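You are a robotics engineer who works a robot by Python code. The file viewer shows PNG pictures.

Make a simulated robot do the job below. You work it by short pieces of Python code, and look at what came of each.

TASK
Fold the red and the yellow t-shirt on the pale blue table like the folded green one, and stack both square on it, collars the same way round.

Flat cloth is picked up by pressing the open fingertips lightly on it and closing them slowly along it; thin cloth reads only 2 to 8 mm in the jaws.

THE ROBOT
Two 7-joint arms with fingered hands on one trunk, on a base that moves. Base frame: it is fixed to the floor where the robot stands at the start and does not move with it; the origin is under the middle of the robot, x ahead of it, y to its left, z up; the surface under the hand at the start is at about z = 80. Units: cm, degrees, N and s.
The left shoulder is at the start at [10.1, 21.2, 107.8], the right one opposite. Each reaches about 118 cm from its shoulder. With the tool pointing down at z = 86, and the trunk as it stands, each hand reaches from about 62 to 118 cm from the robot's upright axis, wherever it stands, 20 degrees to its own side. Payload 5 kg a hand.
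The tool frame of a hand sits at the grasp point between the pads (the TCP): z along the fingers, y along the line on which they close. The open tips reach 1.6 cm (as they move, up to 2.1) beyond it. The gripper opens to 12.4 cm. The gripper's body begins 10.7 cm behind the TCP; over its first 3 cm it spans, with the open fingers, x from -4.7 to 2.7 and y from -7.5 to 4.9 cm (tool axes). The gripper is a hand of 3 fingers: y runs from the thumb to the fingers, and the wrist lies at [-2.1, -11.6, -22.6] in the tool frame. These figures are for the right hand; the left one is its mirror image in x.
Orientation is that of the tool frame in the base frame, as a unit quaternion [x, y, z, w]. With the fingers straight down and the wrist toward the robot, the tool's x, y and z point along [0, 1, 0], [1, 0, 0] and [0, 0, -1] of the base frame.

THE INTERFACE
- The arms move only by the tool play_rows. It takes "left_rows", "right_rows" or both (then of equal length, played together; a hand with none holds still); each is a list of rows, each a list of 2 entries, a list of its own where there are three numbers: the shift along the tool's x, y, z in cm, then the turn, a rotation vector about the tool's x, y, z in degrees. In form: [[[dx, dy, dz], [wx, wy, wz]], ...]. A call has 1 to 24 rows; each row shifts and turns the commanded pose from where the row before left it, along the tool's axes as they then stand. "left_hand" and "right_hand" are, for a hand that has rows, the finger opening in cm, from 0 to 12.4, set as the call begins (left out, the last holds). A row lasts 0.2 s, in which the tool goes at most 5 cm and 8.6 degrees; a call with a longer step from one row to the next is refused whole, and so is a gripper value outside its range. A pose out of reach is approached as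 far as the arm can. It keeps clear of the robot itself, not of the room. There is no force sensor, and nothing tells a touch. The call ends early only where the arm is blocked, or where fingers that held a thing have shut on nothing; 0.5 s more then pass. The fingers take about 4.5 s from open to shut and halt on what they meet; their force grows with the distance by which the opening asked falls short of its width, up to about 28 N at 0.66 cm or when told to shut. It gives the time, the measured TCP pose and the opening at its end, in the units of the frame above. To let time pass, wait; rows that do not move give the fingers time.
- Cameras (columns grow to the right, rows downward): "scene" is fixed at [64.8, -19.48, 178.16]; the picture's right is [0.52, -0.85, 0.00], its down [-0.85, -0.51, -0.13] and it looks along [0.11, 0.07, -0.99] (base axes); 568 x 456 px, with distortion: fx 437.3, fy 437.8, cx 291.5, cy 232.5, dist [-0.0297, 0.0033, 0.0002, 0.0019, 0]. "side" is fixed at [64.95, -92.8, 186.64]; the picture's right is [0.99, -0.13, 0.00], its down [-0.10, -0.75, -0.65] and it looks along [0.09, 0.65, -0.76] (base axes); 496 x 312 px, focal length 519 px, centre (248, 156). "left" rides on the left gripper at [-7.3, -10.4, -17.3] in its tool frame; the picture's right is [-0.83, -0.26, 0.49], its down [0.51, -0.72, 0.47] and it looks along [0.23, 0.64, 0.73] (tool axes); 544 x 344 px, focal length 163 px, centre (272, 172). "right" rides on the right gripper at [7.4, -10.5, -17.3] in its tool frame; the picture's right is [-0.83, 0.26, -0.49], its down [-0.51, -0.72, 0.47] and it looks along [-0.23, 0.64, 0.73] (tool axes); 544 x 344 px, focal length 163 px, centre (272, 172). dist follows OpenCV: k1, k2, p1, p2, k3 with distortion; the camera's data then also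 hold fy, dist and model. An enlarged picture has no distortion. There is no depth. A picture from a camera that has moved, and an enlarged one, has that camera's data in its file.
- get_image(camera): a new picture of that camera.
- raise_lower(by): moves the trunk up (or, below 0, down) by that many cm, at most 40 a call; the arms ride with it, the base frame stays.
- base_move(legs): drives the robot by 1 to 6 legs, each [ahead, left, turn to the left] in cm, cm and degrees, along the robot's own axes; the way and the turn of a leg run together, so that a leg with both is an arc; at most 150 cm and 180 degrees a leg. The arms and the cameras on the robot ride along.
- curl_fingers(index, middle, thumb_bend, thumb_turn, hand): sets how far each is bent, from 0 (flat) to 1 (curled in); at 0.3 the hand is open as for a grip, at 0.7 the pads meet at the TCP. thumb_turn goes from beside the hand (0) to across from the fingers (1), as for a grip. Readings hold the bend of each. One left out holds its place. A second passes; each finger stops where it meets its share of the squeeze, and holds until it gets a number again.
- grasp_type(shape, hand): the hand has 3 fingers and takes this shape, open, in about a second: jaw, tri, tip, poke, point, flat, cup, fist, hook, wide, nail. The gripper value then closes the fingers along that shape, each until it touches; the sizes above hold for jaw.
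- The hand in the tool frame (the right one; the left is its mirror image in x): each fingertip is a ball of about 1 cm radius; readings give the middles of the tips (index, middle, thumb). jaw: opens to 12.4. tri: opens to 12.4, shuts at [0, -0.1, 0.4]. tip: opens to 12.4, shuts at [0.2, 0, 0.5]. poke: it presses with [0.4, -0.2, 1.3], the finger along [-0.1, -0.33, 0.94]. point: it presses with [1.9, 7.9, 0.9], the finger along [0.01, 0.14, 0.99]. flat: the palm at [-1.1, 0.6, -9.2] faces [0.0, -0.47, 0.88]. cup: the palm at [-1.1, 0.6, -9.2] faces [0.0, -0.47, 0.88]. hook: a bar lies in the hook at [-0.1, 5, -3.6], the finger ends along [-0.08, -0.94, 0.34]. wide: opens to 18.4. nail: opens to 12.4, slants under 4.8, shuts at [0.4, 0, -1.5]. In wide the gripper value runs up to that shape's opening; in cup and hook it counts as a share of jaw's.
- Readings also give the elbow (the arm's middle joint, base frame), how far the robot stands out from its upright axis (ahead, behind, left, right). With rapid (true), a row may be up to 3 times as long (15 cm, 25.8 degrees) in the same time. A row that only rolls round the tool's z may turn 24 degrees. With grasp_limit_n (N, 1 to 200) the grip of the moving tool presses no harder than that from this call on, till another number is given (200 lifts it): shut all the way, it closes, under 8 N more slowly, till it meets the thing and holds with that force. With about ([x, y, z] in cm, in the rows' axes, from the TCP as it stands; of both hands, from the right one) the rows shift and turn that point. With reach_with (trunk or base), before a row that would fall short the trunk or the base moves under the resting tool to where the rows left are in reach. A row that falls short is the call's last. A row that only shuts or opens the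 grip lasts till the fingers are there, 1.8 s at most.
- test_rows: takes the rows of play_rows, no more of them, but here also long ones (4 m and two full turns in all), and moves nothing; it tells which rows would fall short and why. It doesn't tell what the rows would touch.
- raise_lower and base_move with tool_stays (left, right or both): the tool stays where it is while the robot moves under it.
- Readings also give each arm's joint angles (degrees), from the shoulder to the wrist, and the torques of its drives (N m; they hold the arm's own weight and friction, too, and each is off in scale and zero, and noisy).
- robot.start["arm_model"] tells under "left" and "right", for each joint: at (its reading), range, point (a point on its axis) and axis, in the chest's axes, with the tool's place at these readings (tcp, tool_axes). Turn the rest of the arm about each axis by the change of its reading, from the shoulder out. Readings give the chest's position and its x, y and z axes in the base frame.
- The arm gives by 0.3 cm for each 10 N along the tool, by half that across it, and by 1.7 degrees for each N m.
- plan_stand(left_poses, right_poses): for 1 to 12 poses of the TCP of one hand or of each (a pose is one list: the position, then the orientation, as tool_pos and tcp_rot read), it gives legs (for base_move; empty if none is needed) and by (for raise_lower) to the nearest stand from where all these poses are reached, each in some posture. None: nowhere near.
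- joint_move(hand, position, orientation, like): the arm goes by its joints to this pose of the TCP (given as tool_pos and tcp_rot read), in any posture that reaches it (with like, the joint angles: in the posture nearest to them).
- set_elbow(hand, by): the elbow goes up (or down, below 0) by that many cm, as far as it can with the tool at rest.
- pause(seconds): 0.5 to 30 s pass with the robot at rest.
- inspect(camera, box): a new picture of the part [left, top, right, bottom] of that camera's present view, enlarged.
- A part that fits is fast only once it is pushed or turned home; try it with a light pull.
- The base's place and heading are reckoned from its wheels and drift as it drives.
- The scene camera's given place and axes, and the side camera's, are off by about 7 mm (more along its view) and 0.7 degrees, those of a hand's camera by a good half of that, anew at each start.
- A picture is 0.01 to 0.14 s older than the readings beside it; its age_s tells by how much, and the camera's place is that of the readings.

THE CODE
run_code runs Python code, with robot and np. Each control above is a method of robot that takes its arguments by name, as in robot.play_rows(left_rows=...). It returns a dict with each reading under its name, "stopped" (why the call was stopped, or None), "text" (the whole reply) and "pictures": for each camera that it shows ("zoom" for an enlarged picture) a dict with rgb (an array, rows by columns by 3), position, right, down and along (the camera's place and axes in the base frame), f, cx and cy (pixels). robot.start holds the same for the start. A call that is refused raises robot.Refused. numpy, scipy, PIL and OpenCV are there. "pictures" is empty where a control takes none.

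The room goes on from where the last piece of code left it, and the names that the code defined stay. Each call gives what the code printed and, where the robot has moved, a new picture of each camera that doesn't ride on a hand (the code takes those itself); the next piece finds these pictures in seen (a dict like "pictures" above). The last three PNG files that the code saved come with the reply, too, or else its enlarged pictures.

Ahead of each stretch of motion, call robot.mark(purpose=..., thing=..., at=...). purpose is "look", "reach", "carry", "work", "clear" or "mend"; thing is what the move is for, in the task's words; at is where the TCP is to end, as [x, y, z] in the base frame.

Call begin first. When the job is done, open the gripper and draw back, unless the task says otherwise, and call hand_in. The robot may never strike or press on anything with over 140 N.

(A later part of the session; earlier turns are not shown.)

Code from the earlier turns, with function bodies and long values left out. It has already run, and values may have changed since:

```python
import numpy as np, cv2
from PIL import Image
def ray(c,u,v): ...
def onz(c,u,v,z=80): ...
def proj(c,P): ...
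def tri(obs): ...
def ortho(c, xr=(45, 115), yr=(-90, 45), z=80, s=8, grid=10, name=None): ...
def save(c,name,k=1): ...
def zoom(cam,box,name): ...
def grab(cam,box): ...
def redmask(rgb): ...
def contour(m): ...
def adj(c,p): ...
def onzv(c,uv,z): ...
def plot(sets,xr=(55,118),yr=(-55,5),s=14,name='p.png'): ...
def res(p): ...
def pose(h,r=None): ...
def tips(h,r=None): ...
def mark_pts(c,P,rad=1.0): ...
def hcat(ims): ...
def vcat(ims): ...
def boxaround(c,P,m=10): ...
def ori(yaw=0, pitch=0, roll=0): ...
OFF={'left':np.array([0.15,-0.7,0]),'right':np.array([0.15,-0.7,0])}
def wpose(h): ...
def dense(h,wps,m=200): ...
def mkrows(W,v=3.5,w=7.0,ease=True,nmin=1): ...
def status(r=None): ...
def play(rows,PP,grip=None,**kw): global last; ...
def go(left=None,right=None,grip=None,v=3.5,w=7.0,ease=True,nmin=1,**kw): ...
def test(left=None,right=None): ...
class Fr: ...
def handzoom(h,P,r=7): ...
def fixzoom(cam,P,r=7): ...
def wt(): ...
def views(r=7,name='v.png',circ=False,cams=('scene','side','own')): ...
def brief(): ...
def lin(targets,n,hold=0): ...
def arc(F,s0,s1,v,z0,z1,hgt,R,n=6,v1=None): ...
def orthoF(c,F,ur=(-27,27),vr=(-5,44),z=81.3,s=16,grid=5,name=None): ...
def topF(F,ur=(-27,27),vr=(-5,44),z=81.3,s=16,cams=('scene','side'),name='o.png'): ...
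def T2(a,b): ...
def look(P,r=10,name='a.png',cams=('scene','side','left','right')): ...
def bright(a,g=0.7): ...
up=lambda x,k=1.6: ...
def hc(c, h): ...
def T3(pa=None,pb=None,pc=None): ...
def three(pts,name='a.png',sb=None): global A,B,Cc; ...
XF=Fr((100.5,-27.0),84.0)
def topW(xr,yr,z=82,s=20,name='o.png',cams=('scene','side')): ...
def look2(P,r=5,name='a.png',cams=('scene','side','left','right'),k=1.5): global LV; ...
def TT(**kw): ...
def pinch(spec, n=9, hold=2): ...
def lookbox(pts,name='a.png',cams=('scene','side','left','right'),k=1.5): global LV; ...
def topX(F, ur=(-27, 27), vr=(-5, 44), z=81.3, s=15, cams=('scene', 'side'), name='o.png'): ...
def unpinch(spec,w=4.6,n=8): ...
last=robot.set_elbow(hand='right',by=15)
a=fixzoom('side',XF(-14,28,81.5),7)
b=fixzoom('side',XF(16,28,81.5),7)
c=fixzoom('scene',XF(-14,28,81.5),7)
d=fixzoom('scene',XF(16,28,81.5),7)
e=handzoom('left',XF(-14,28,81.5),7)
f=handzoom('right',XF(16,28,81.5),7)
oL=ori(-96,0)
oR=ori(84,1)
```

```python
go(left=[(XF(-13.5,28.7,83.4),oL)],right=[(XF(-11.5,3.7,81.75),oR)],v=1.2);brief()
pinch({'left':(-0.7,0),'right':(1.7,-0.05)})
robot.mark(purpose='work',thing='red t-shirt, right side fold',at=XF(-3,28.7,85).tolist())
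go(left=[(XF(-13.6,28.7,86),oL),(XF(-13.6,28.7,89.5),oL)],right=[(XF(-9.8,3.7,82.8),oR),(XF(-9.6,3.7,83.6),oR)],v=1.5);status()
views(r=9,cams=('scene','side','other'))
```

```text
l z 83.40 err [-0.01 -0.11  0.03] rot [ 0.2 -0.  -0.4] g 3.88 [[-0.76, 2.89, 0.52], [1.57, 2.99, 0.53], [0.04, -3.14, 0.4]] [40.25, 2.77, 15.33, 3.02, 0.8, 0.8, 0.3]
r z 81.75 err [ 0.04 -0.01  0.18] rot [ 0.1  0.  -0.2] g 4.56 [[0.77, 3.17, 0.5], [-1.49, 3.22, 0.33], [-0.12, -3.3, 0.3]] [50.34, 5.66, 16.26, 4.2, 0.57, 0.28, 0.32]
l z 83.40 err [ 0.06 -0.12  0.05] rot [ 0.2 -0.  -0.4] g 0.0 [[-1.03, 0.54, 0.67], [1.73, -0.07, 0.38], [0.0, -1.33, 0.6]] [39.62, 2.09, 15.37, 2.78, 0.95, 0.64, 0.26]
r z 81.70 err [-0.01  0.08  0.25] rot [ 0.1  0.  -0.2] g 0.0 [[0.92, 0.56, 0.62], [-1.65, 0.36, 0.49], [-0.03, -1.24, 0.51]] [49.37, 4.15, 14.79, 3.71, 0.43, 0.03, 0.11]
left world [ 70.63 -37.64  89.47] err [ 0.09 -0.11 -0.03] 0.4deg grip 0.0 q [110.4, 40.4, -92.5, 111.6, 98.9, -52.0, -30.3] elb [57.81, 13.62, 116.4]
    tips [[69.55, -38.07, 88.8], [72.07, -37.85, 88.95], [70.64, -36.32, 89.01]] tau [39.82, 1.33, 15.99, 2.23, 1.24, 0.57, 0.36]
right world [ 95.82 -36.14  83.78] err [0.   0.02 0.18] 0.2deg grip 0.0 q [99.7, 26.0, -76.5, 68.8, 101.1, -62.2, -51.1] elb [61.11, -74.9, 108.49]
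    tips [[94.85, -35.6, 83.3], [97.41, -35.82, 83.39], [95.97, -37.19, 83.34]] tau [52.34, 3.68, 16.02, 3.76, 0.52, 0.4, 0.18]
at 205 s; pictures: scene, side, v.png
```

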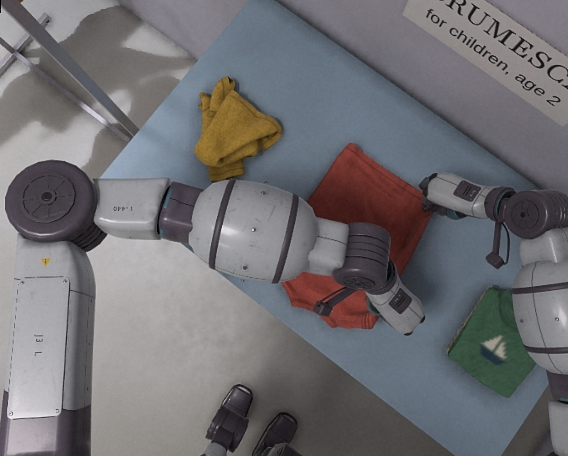

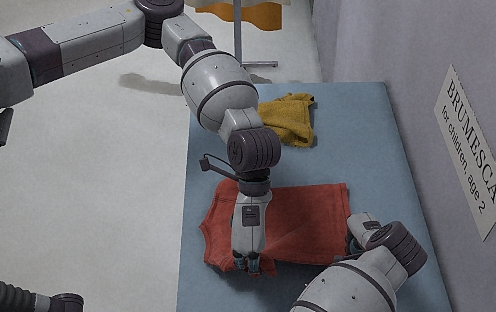

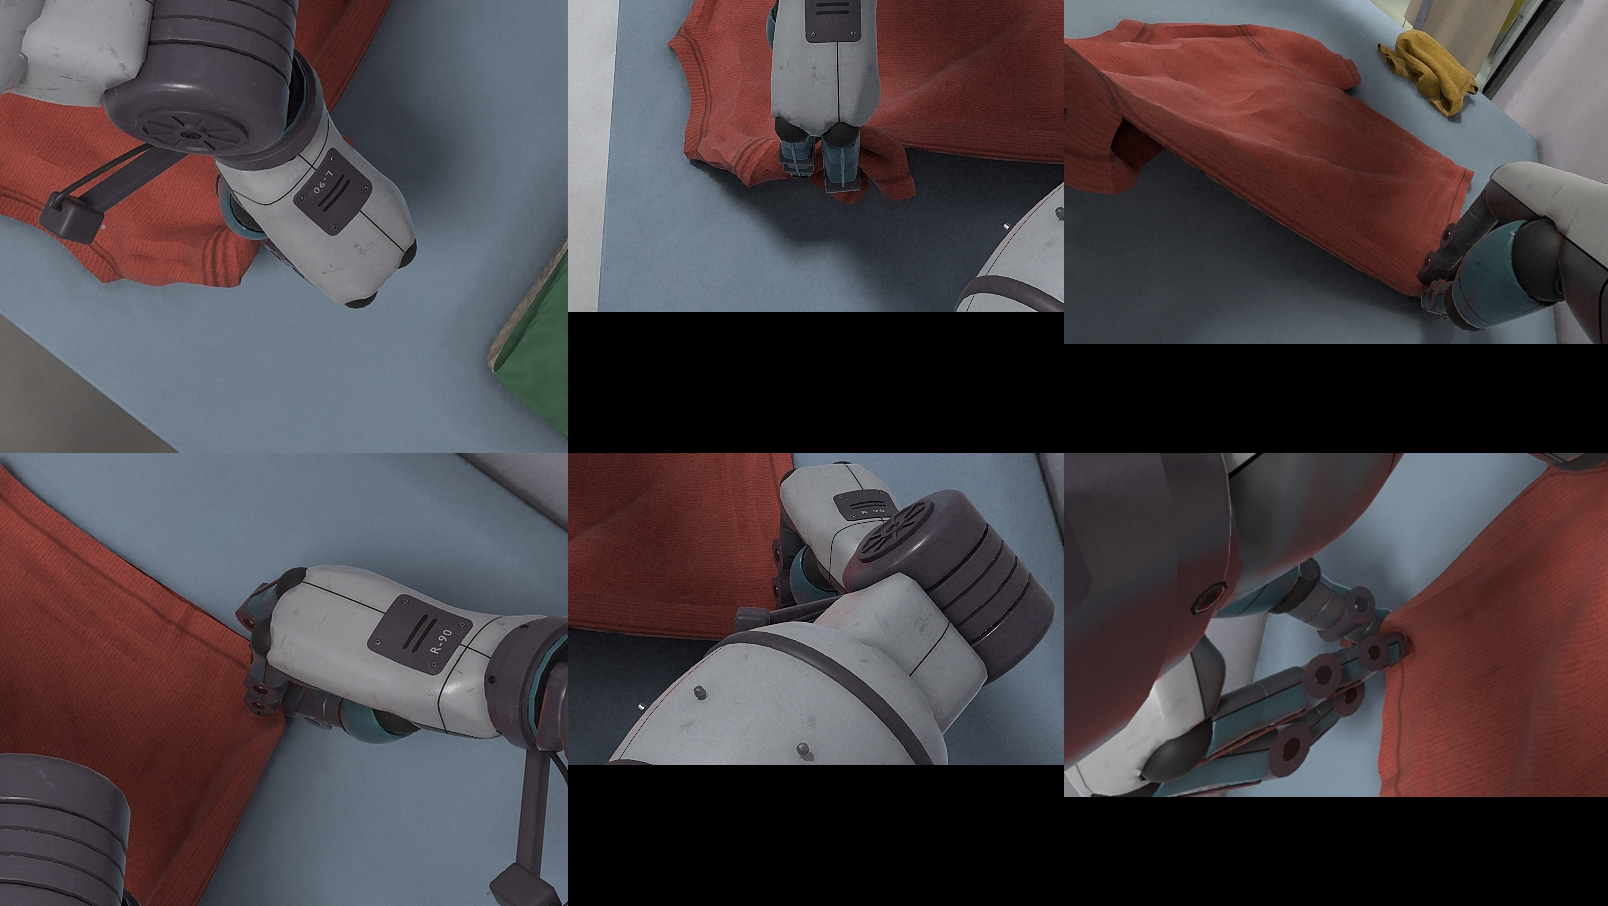

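```python
V=lookbox([XF(u,v,z) for u in(-20,-8) for v in(20,38) for z in(81,90)],cams=('side','right'))
topX(XF,vr=(-4,44),ur=(-27,22))
```

```text
at 205 s; pictures: a.png, o.png
```

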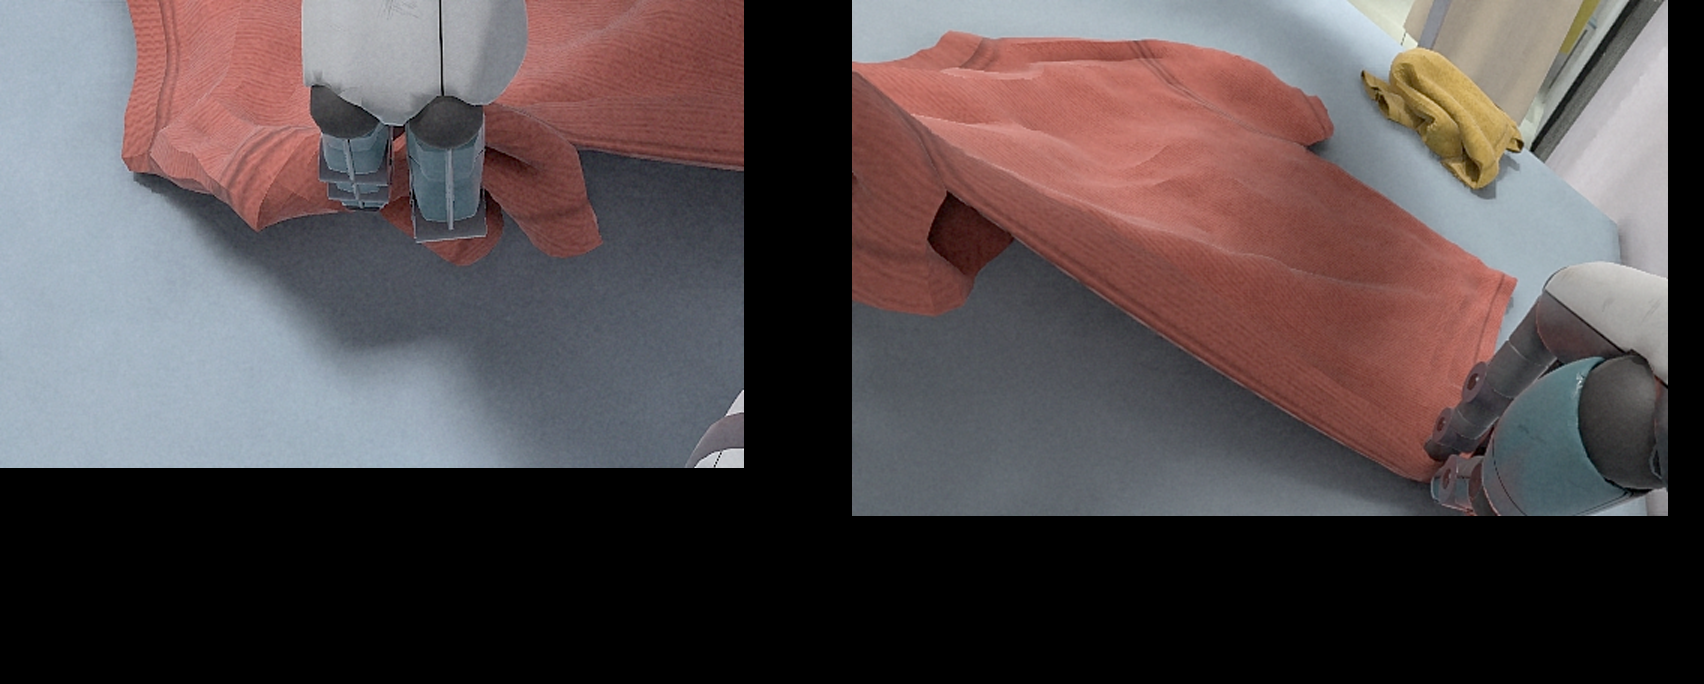

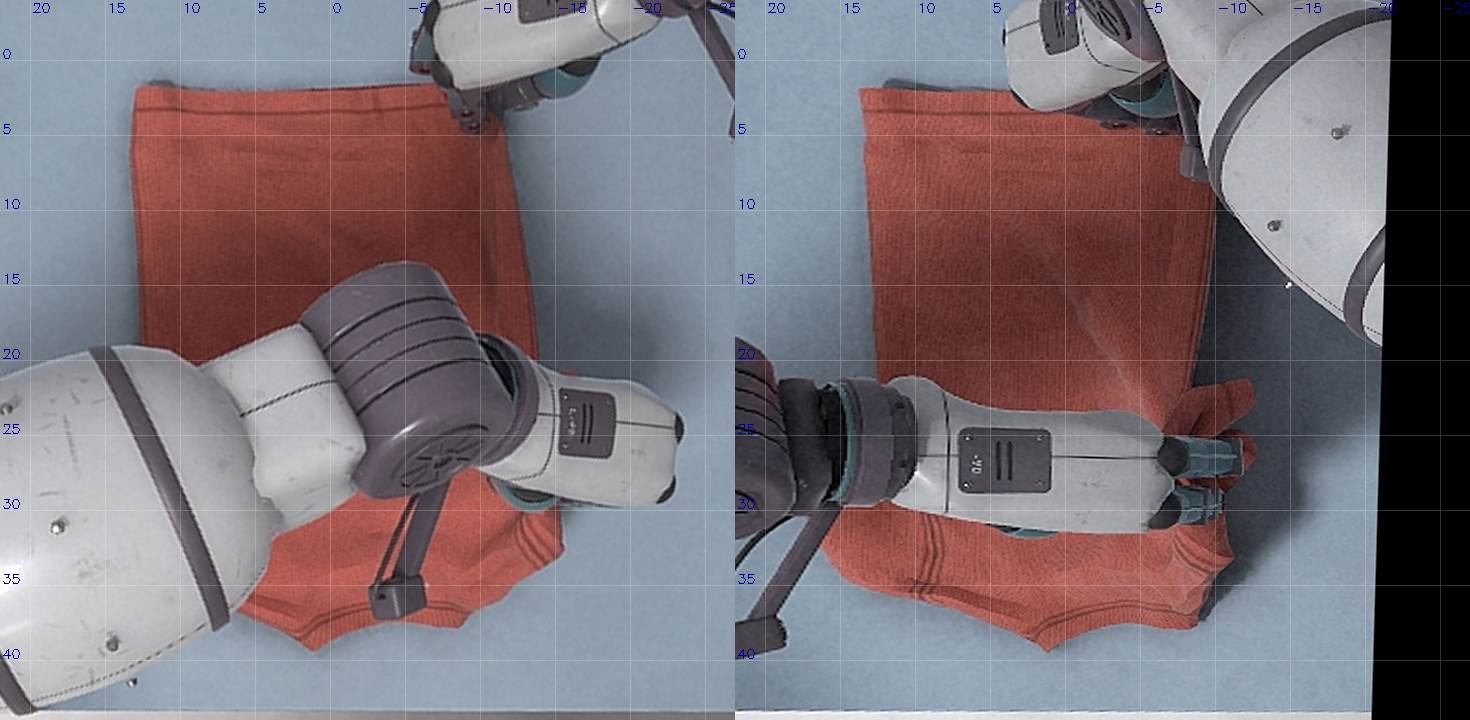

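```python
robot.mark(purpose='mend',thing='red t-shirt, spread the right sleeve',at=XF(-16,28.7,83.5).tolist())
go(left=[(XF(-15.5,28.7,89.3),ori(-96,35)),(XF(-17,28.7,86.3),ori(-96,38)),(XF(-16,28.7,83.6),ori(-96,14))],right=[(XF(-9.8,3.7,83.6),oR),(XF(-10.3,3.7,83.2),oR),(XF(-10.6,3.7,82.8),oR)],v=1.5,w=6)
unpinch({'left':(0.6,0.9)},w=4.4,n=7)
go(left=[(XF(-18,28.7,87.5),ori(-96,0))],v=1.6)
V=lookbox([XF(u,v,z) for u in(-28,-8) for v in(20,38) for z in(81,86)])
topX(XF,vr=(-4,44),ur=(-30,20))
```

```text
at 211 s; pictures: scene, side, a.png, o.png
```

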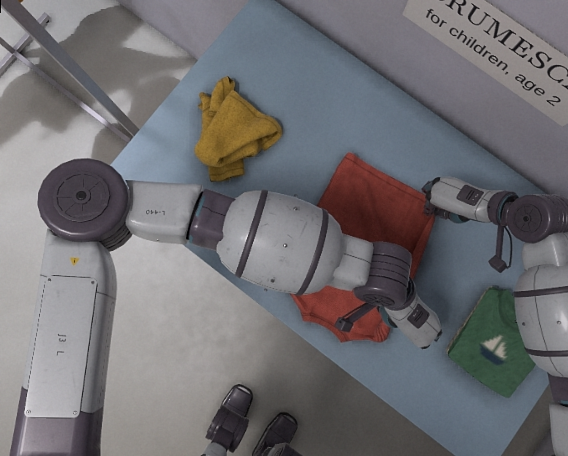

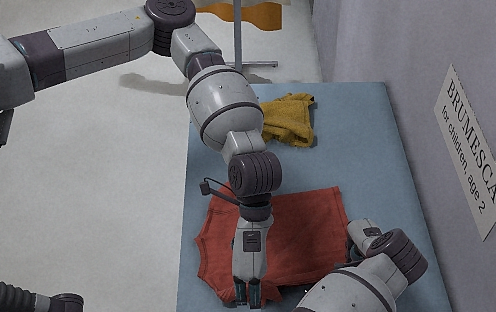

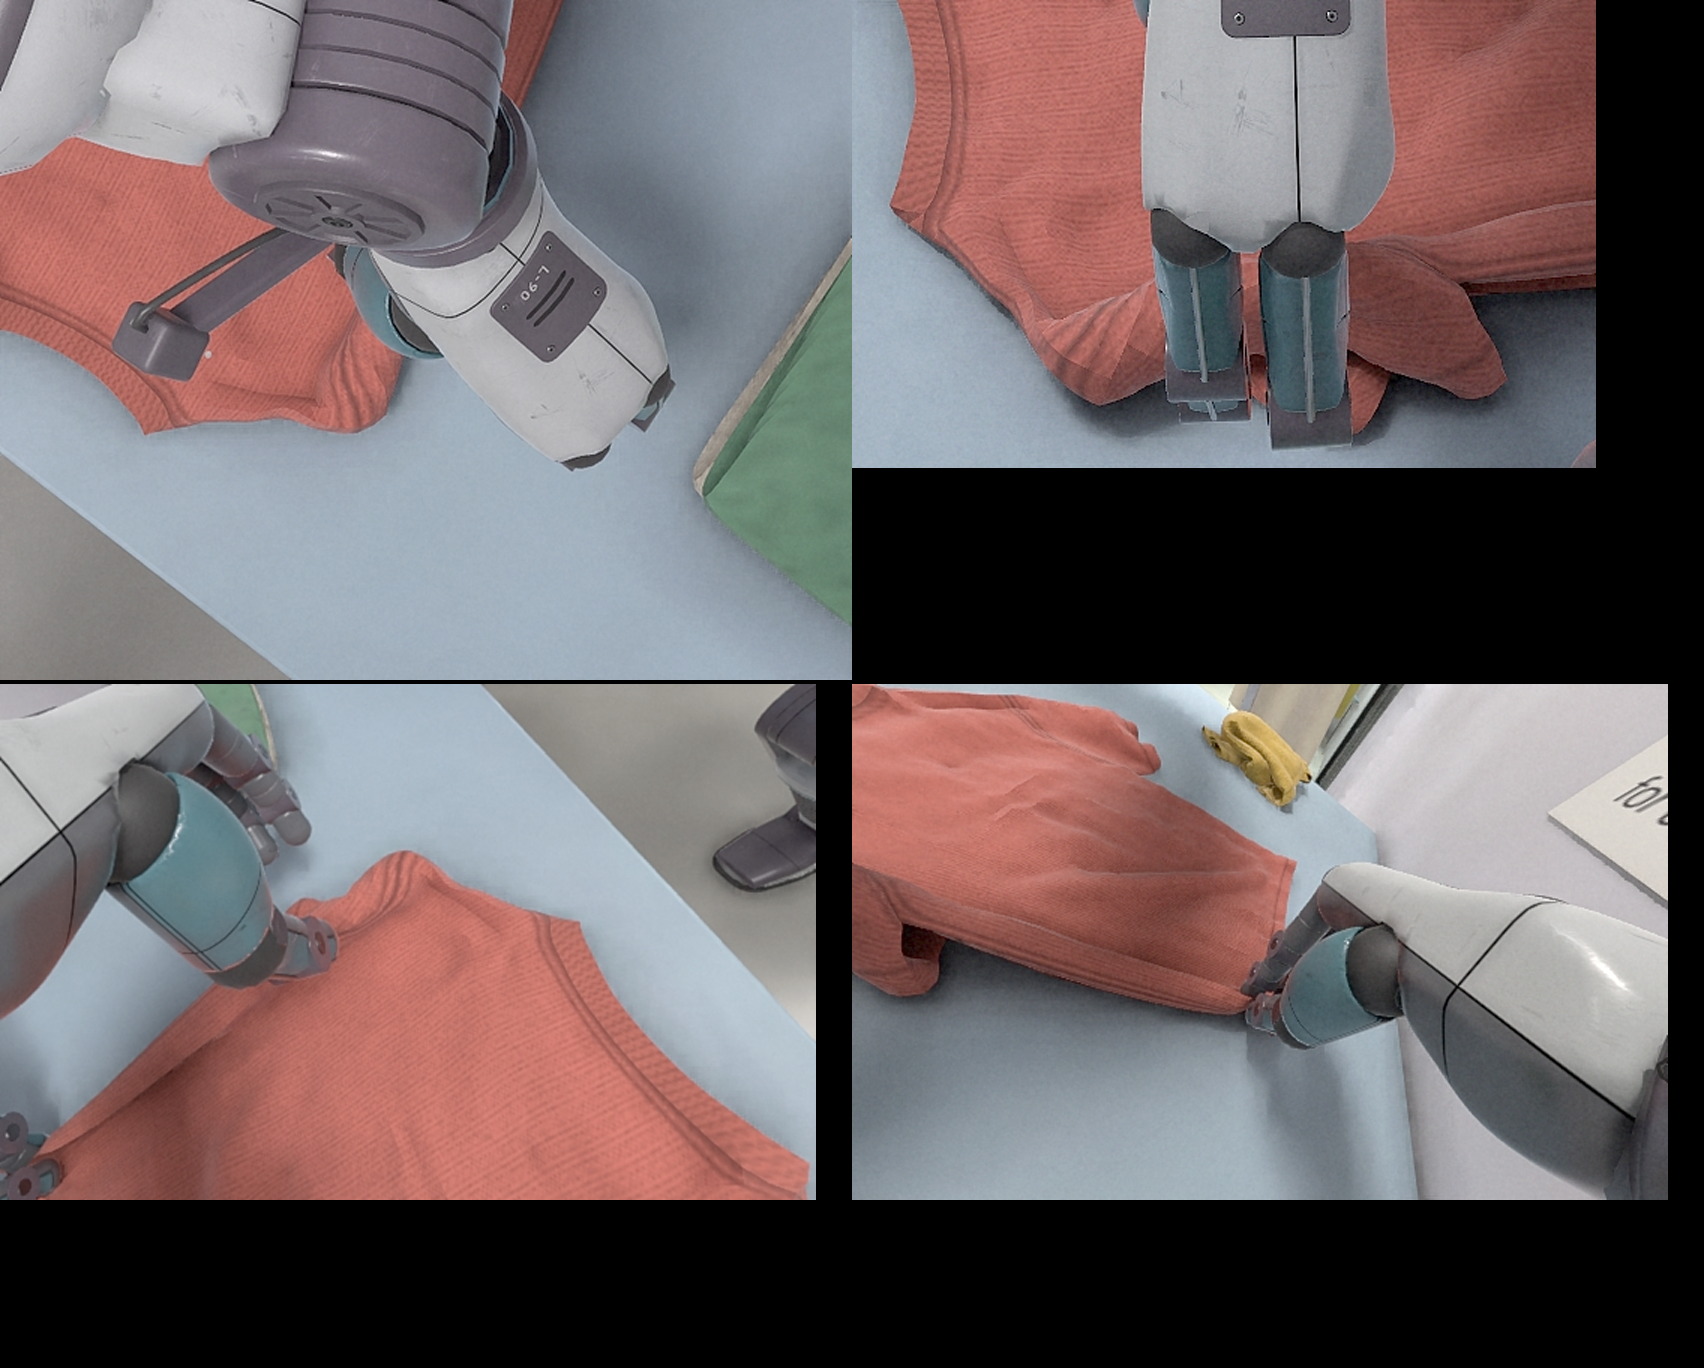

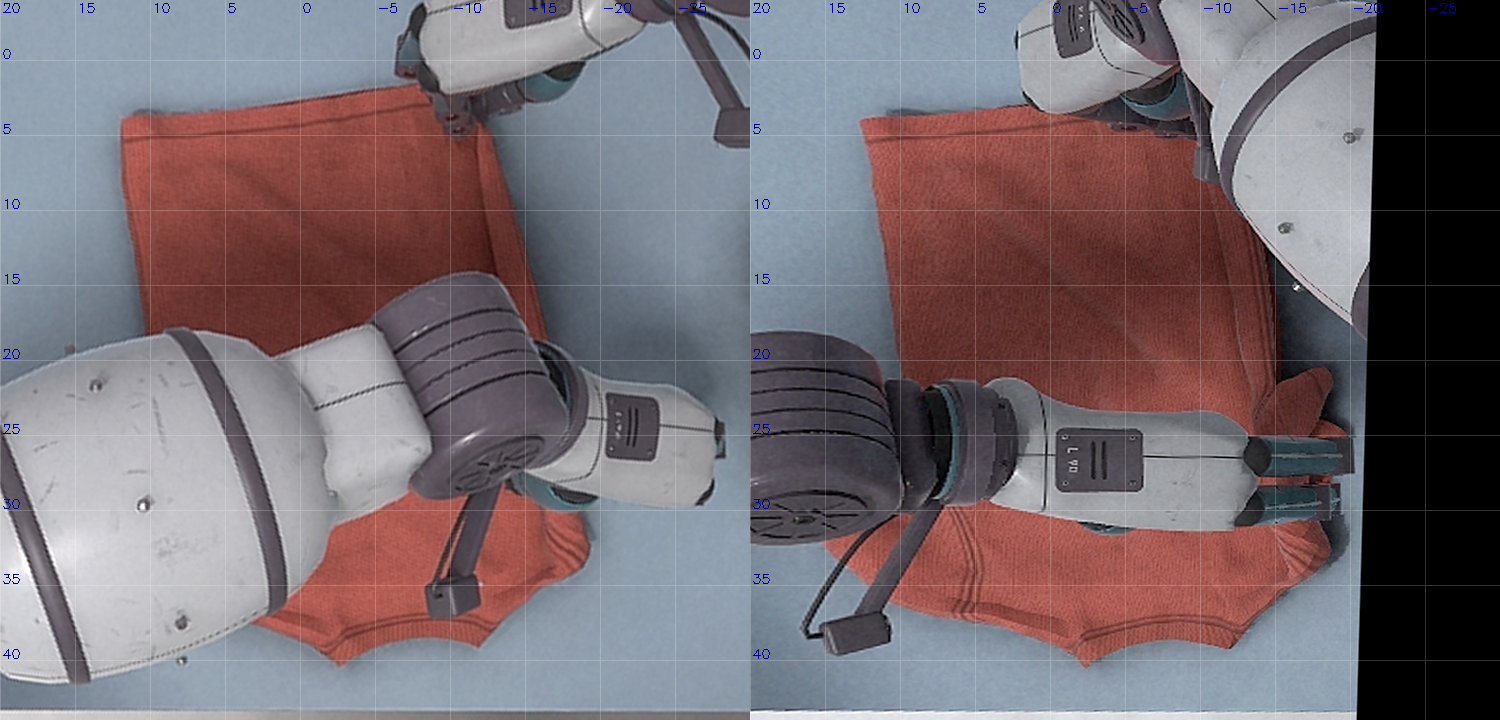

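```python
robot.mark(purpose='look',thing='red t-shirt, right sleeve',at=XF(-2,33,94).tolist())
go(left=[(XF(-12,31,92),ori(-90)),(XF(-1,33,94),ori(-80))],v=3.0)
V=lookbox([XF(u,v,z) for u in(-23,-11) for v in(20,36) for z in(81,85)])
topX(XF,vr=(-4,44),ur=(-30,20))
```

```text
at 213 s; pictures: scene, side, a.png, o.png
```

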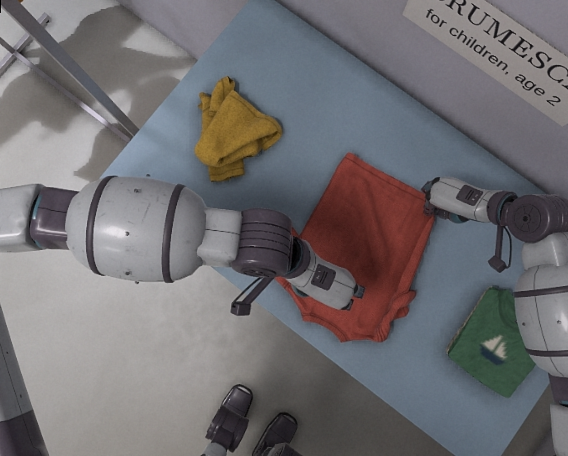

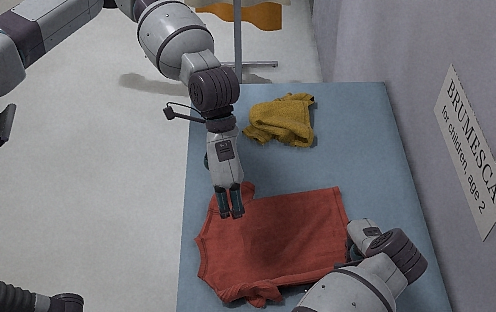

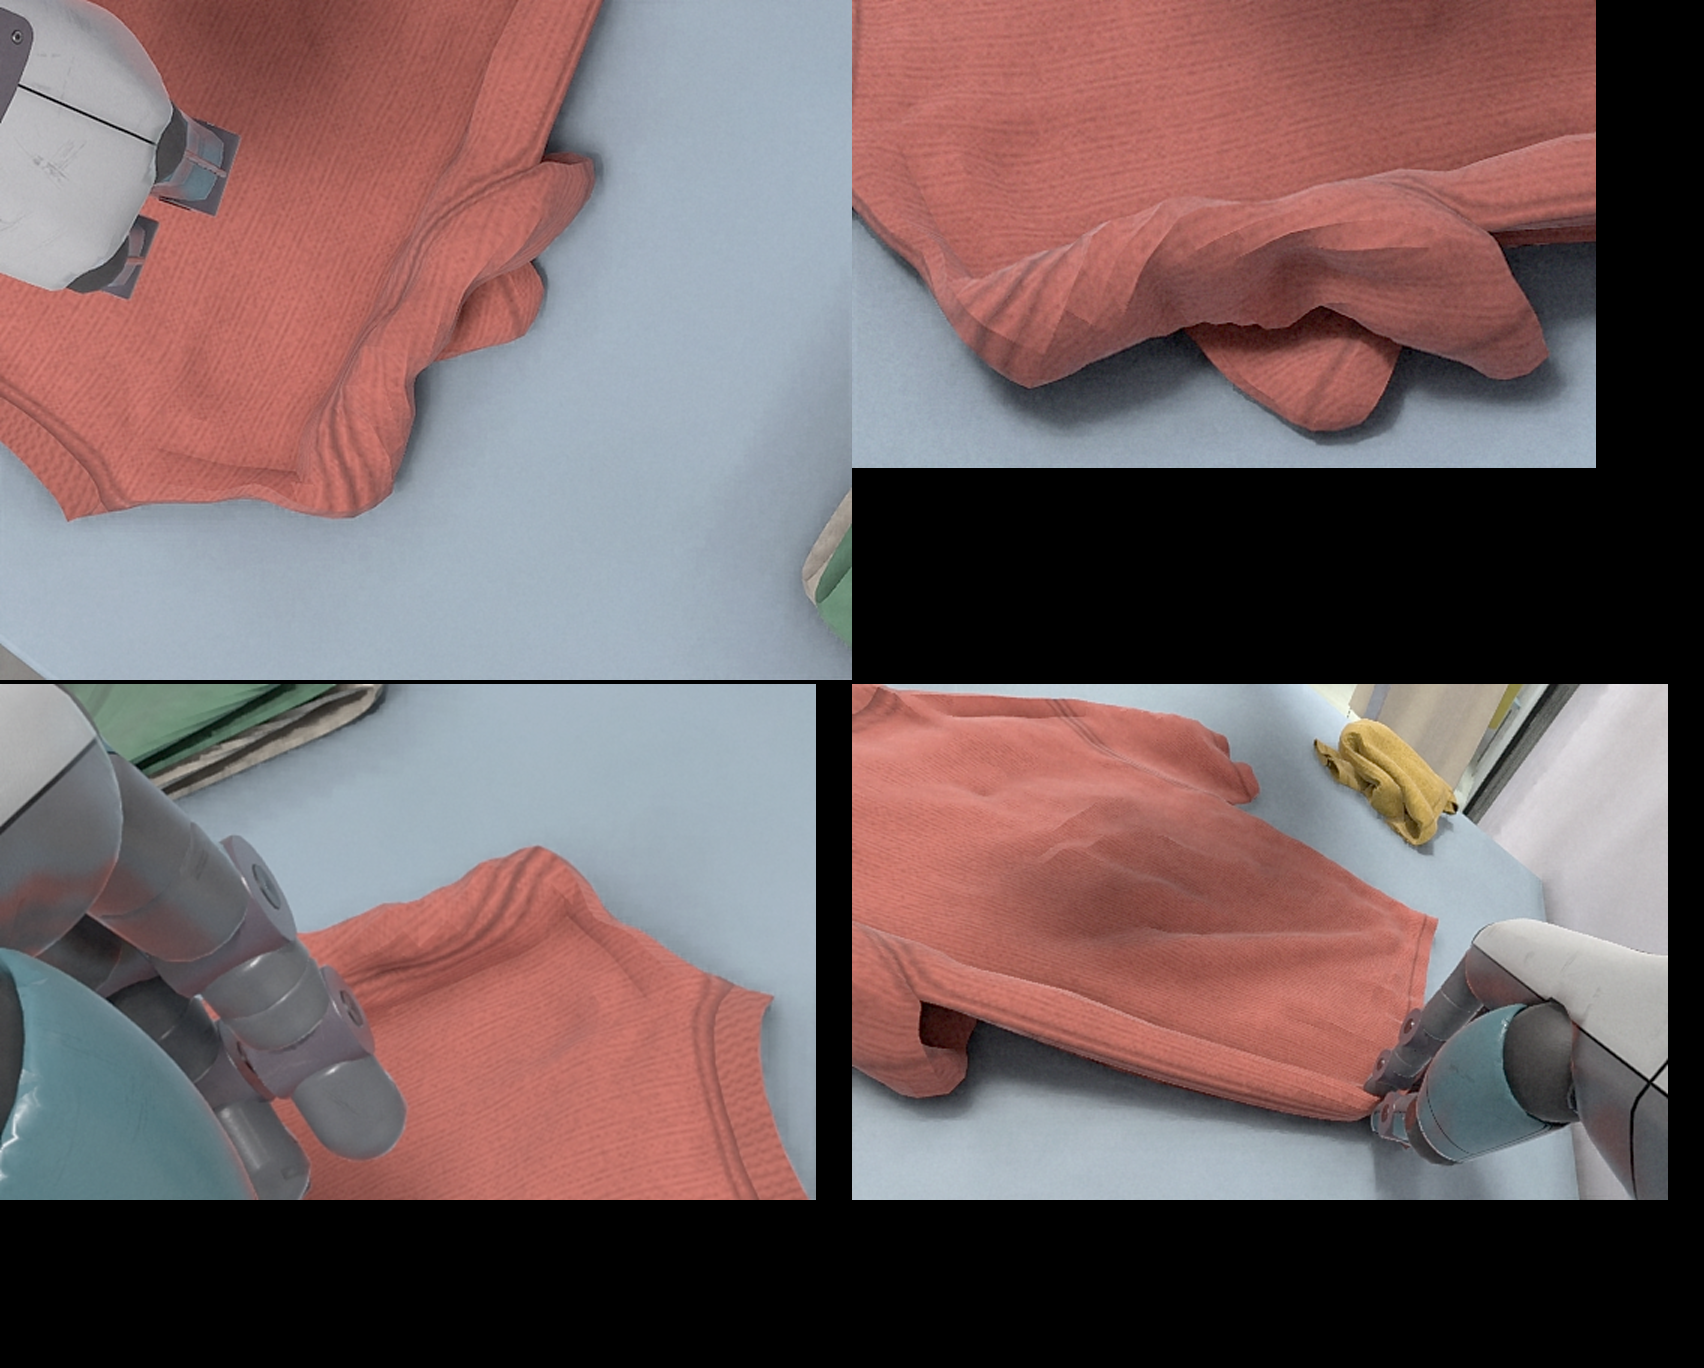

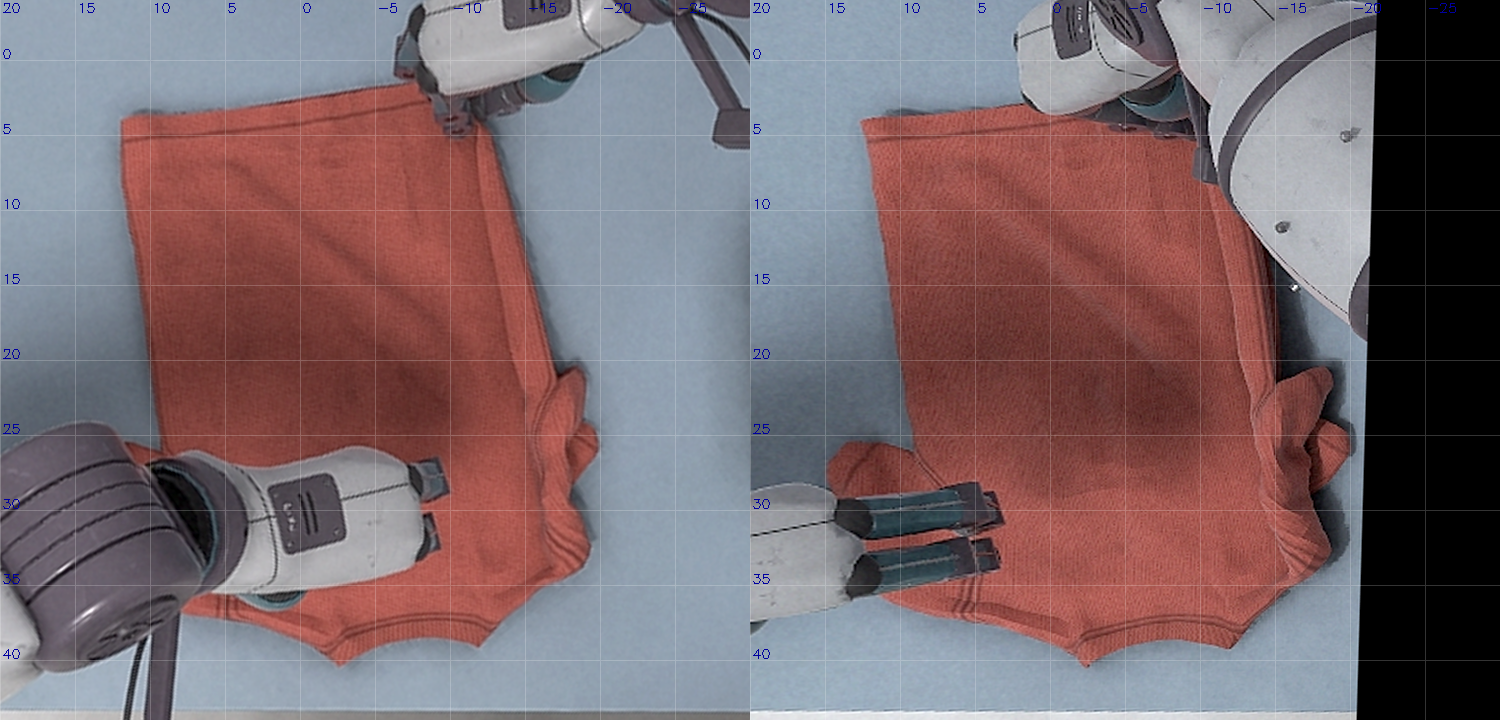

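```python
robot.mark(purpose='mend',thing='red t-shirt, both sleeve ends',at=XF(-18.8,26.3,82).tolist())
go(right=[(XF(-11.5,3.7,82.4),oR)],v=0.8)
unpinch({'right':(-2.0,0.0)},w=4.4,n=7)
o2=ori(-25,1)
go(left=[(XF(5,32,93),ori(-84)),(XF(11,31,91),ori(-88)),(XF(12,30.5,88),ori(-90,1))],right=[(XF(-14,4.5,86.5),ori(76)),(XF(-18,18,90),ori(15)),(XF(-18.8,26.3,86),o2)],v=3.0,grip={'left':4.8,'right':3.3});status()
views(r=7,cams=('scene','side','own','other'))
topX(XF,vr=(-4,44),ur=(-30,20))
```

```text
left world [ 71.32 -11.99  88.11] err [-0.1  -0.11  0.11] 0.4deg grip 4.76 q [109.5, 66.7, -93.5, 111.4, 113.3, -55.5, -56.0] elb [41.6, 28.0, 118.43]
    tips [[70.61, -15.39, 87.64], [72.85, -15.34, 87.72], [71.3, -8.54, 87.71]] tau [32.07, 4.16, 15.05, 1.04, 1.27, 0.19, 0.31]
right world [ 72.36 -42.93  86.17] err [-0.02  0.02  0.17] 0.2deg grip 3.12 q [94.5, 38.8, -83.5, 128.0, 33.0, -107.0, 104.8] elb [54.78, -84.21, 106.3]
    tips [[75.15, -43.21, 85.72], [74.12, -45.38, 85.84], [69.82, -41.81, 85.68]] tau [35.88, 6.37, 15.39, 4.76, -1.66, -0.58, 0.25]
other left no view
at 220 s; pictures: scene, side, o.png
```

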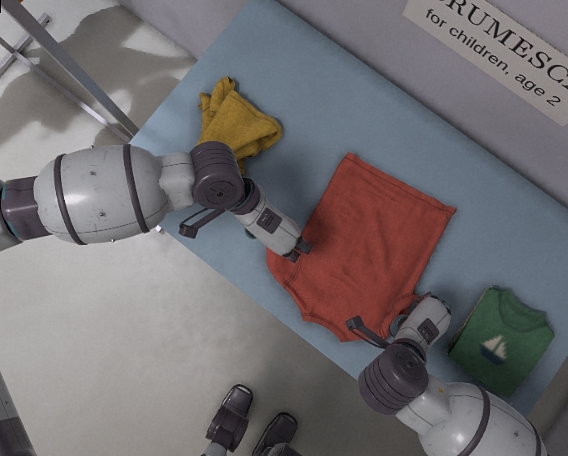

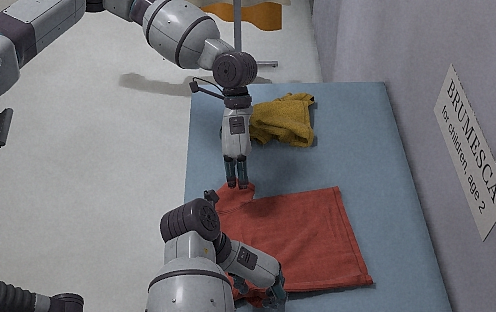

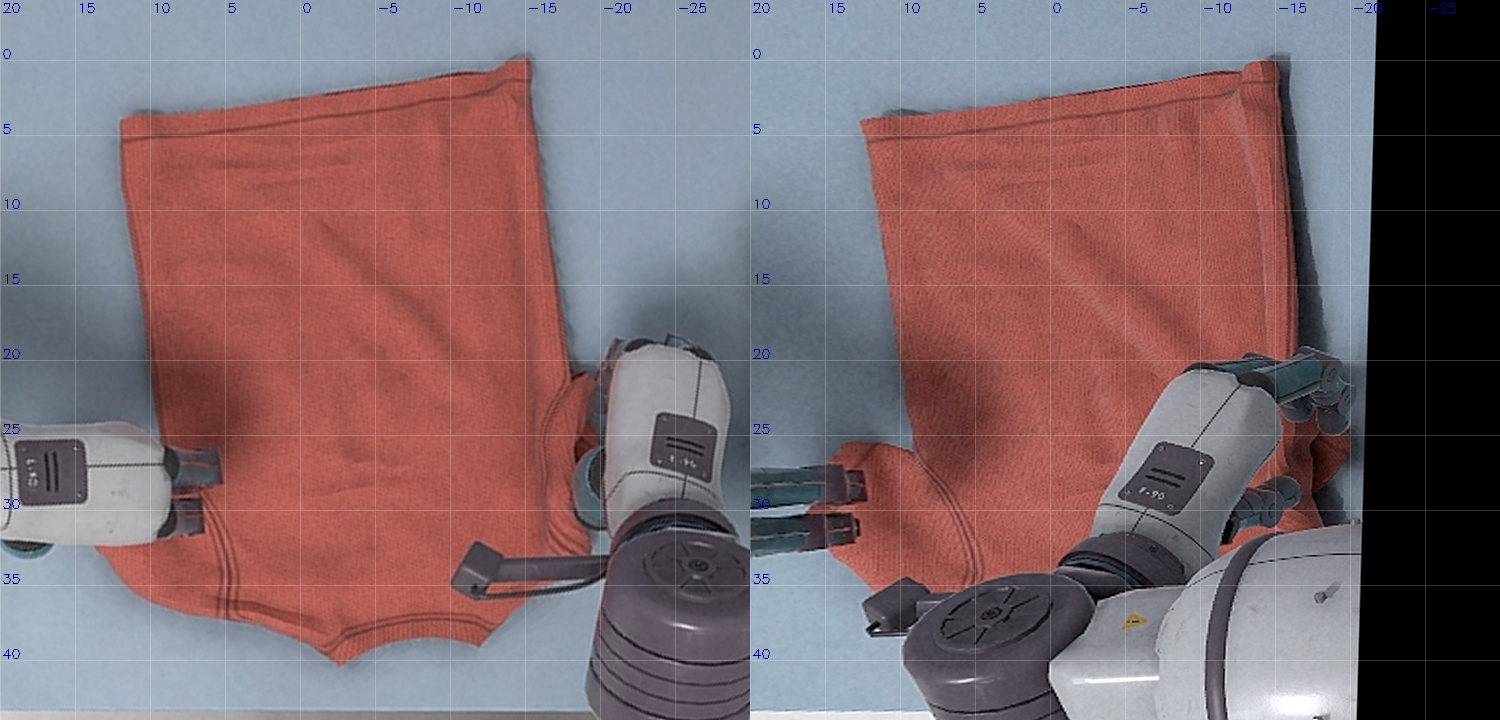

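```python
ims=[]
for h,P in(('left',XF(12,30.5,82)),('right',XF(-18.8,26.3,82))):
    row=[]
    for cam in('scene','side',h):
        c=fixzoom(cam,P,6) if cam in('scene','side') else handzoom(cam,P,6)
        if cam=='right': c['position']=c['position']+pose('right')[1].apply([0,0.8,0])
        t=tips(h)-OFF[h];t[:,2]=81.7
        row.append(bright(mark_pts(c,t),0.8))
    ims.append(hcat(row))
Image.fromarray(vcat(ims)).save('v.png')
```

```text
at 220 s; pictures: v.png
```

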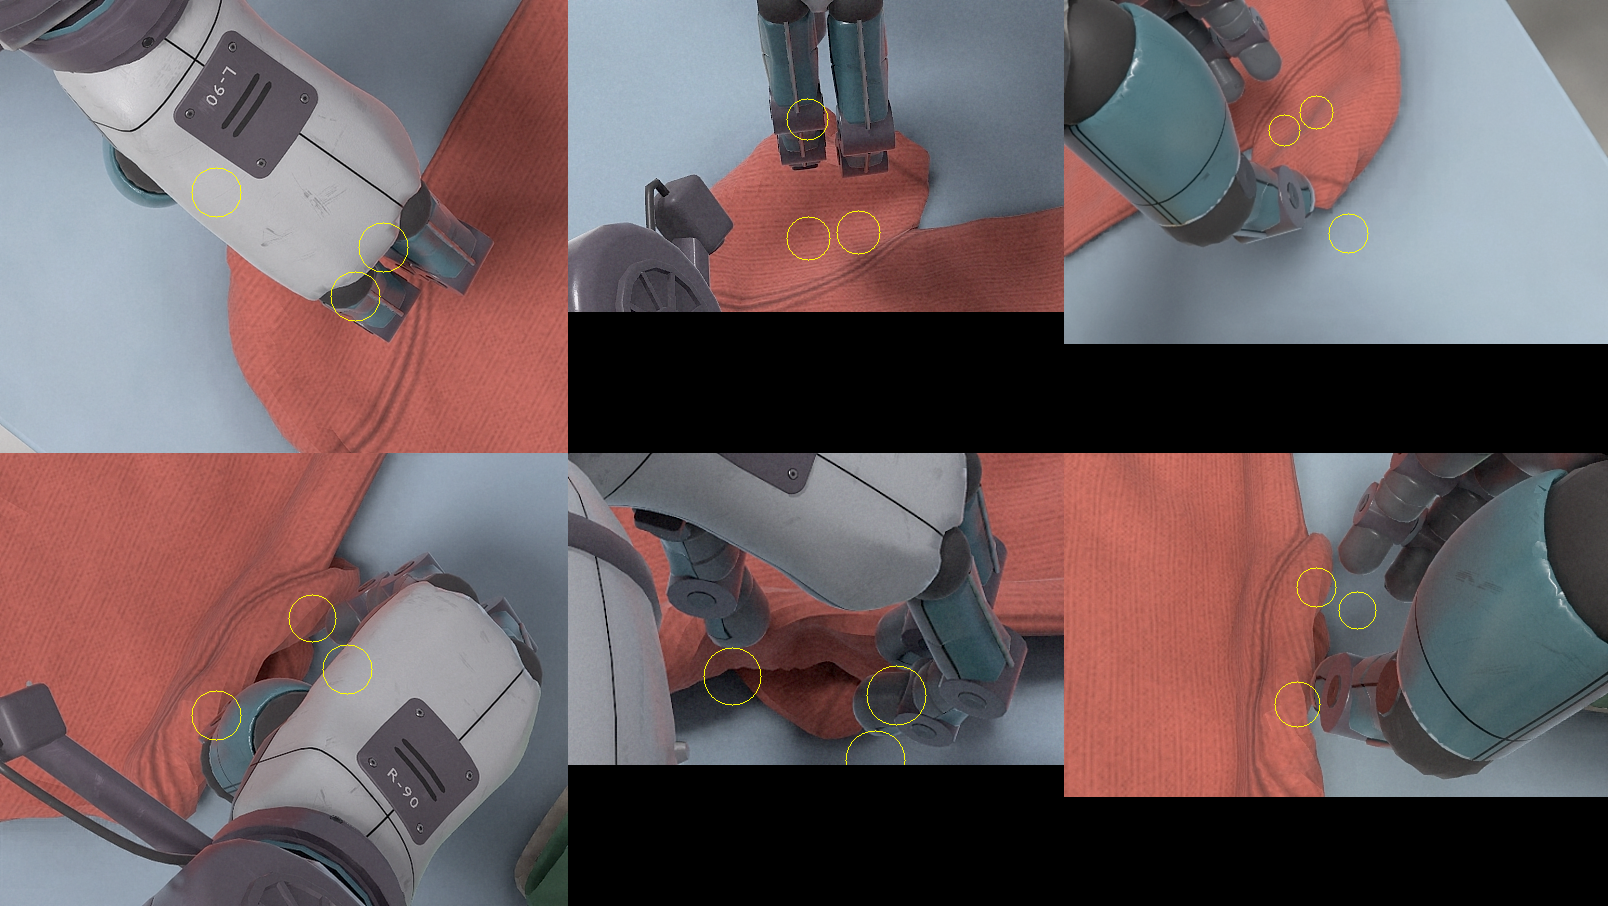

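```python
o1=ori(-90,1);o2=ori(-12,0)
go(left=[(XF(12.5,30.7,85),o1),(XF(12.5,30.7,82.6),o1),(XF(12.5,30.7,82.0),o1)],right=[(XF(-20.2,26.3,84.5),o2),(XF(-20.0,26.3,82.1),o2),(XF(-18.7,26.3,81.9),o2)],v=1.1,grip={'left':4.3});brief()
pinch({'left':(1.0,-0.05),'right':(0,-0.05)},n=8)
V=lookbox([XF(u,v,z) for u in(-23,-11) for v in(20,34) for z in(81,85)])
```

```text
l z 82.00 err [-0.04 -0.07  0.19] rot [ 0.1 -0.1 -0.2] g 4.28 [[-0.78, 3.19, 0.46], [1.51, 3.14, 0.48], [-0.06, -3.22, 0.43]] [30.13, 6.82, 13.54, 1.49, 0.84, -0.03, 0.15]
r z 81.90 err [0.   0.05 0.14] rot [ 0.2 -0.3  0.1] g 3.12 [[0.93, 2.64, 0.5], [-1.47, 2.62, 0.39], [-0.06, -2.78, 0.43]] [35.81, 6.84, 15.16, 4.86, -1.61, -0.36, 0.13]
l z 81.95 err [-0.06  0.04  0.31] rot [ 0.3 -0.1 -0.2] g 0.0 [[-0.97, 0.51, 0.59], [1.46, 0.29, 0.27], [-0.03, -1.3, 0.5]] [30.06, 4.79, 12.09, 1.74, 0.76, 0.3, 0.16]
r z 81.85 err [-0.04  0.04  0.14] rot [ 0.1 -0.2  0. ] g 0.0 [[0.93, 0.46, 0.47], [-1.62, 0.19, 0.51], [-0.25, -0.15, 0.18]] [34.77, 6.21, 15.56, 5.41, -1.66, -0.59, 0.14]
at 225 s; pictures: scene, side, a.png
```

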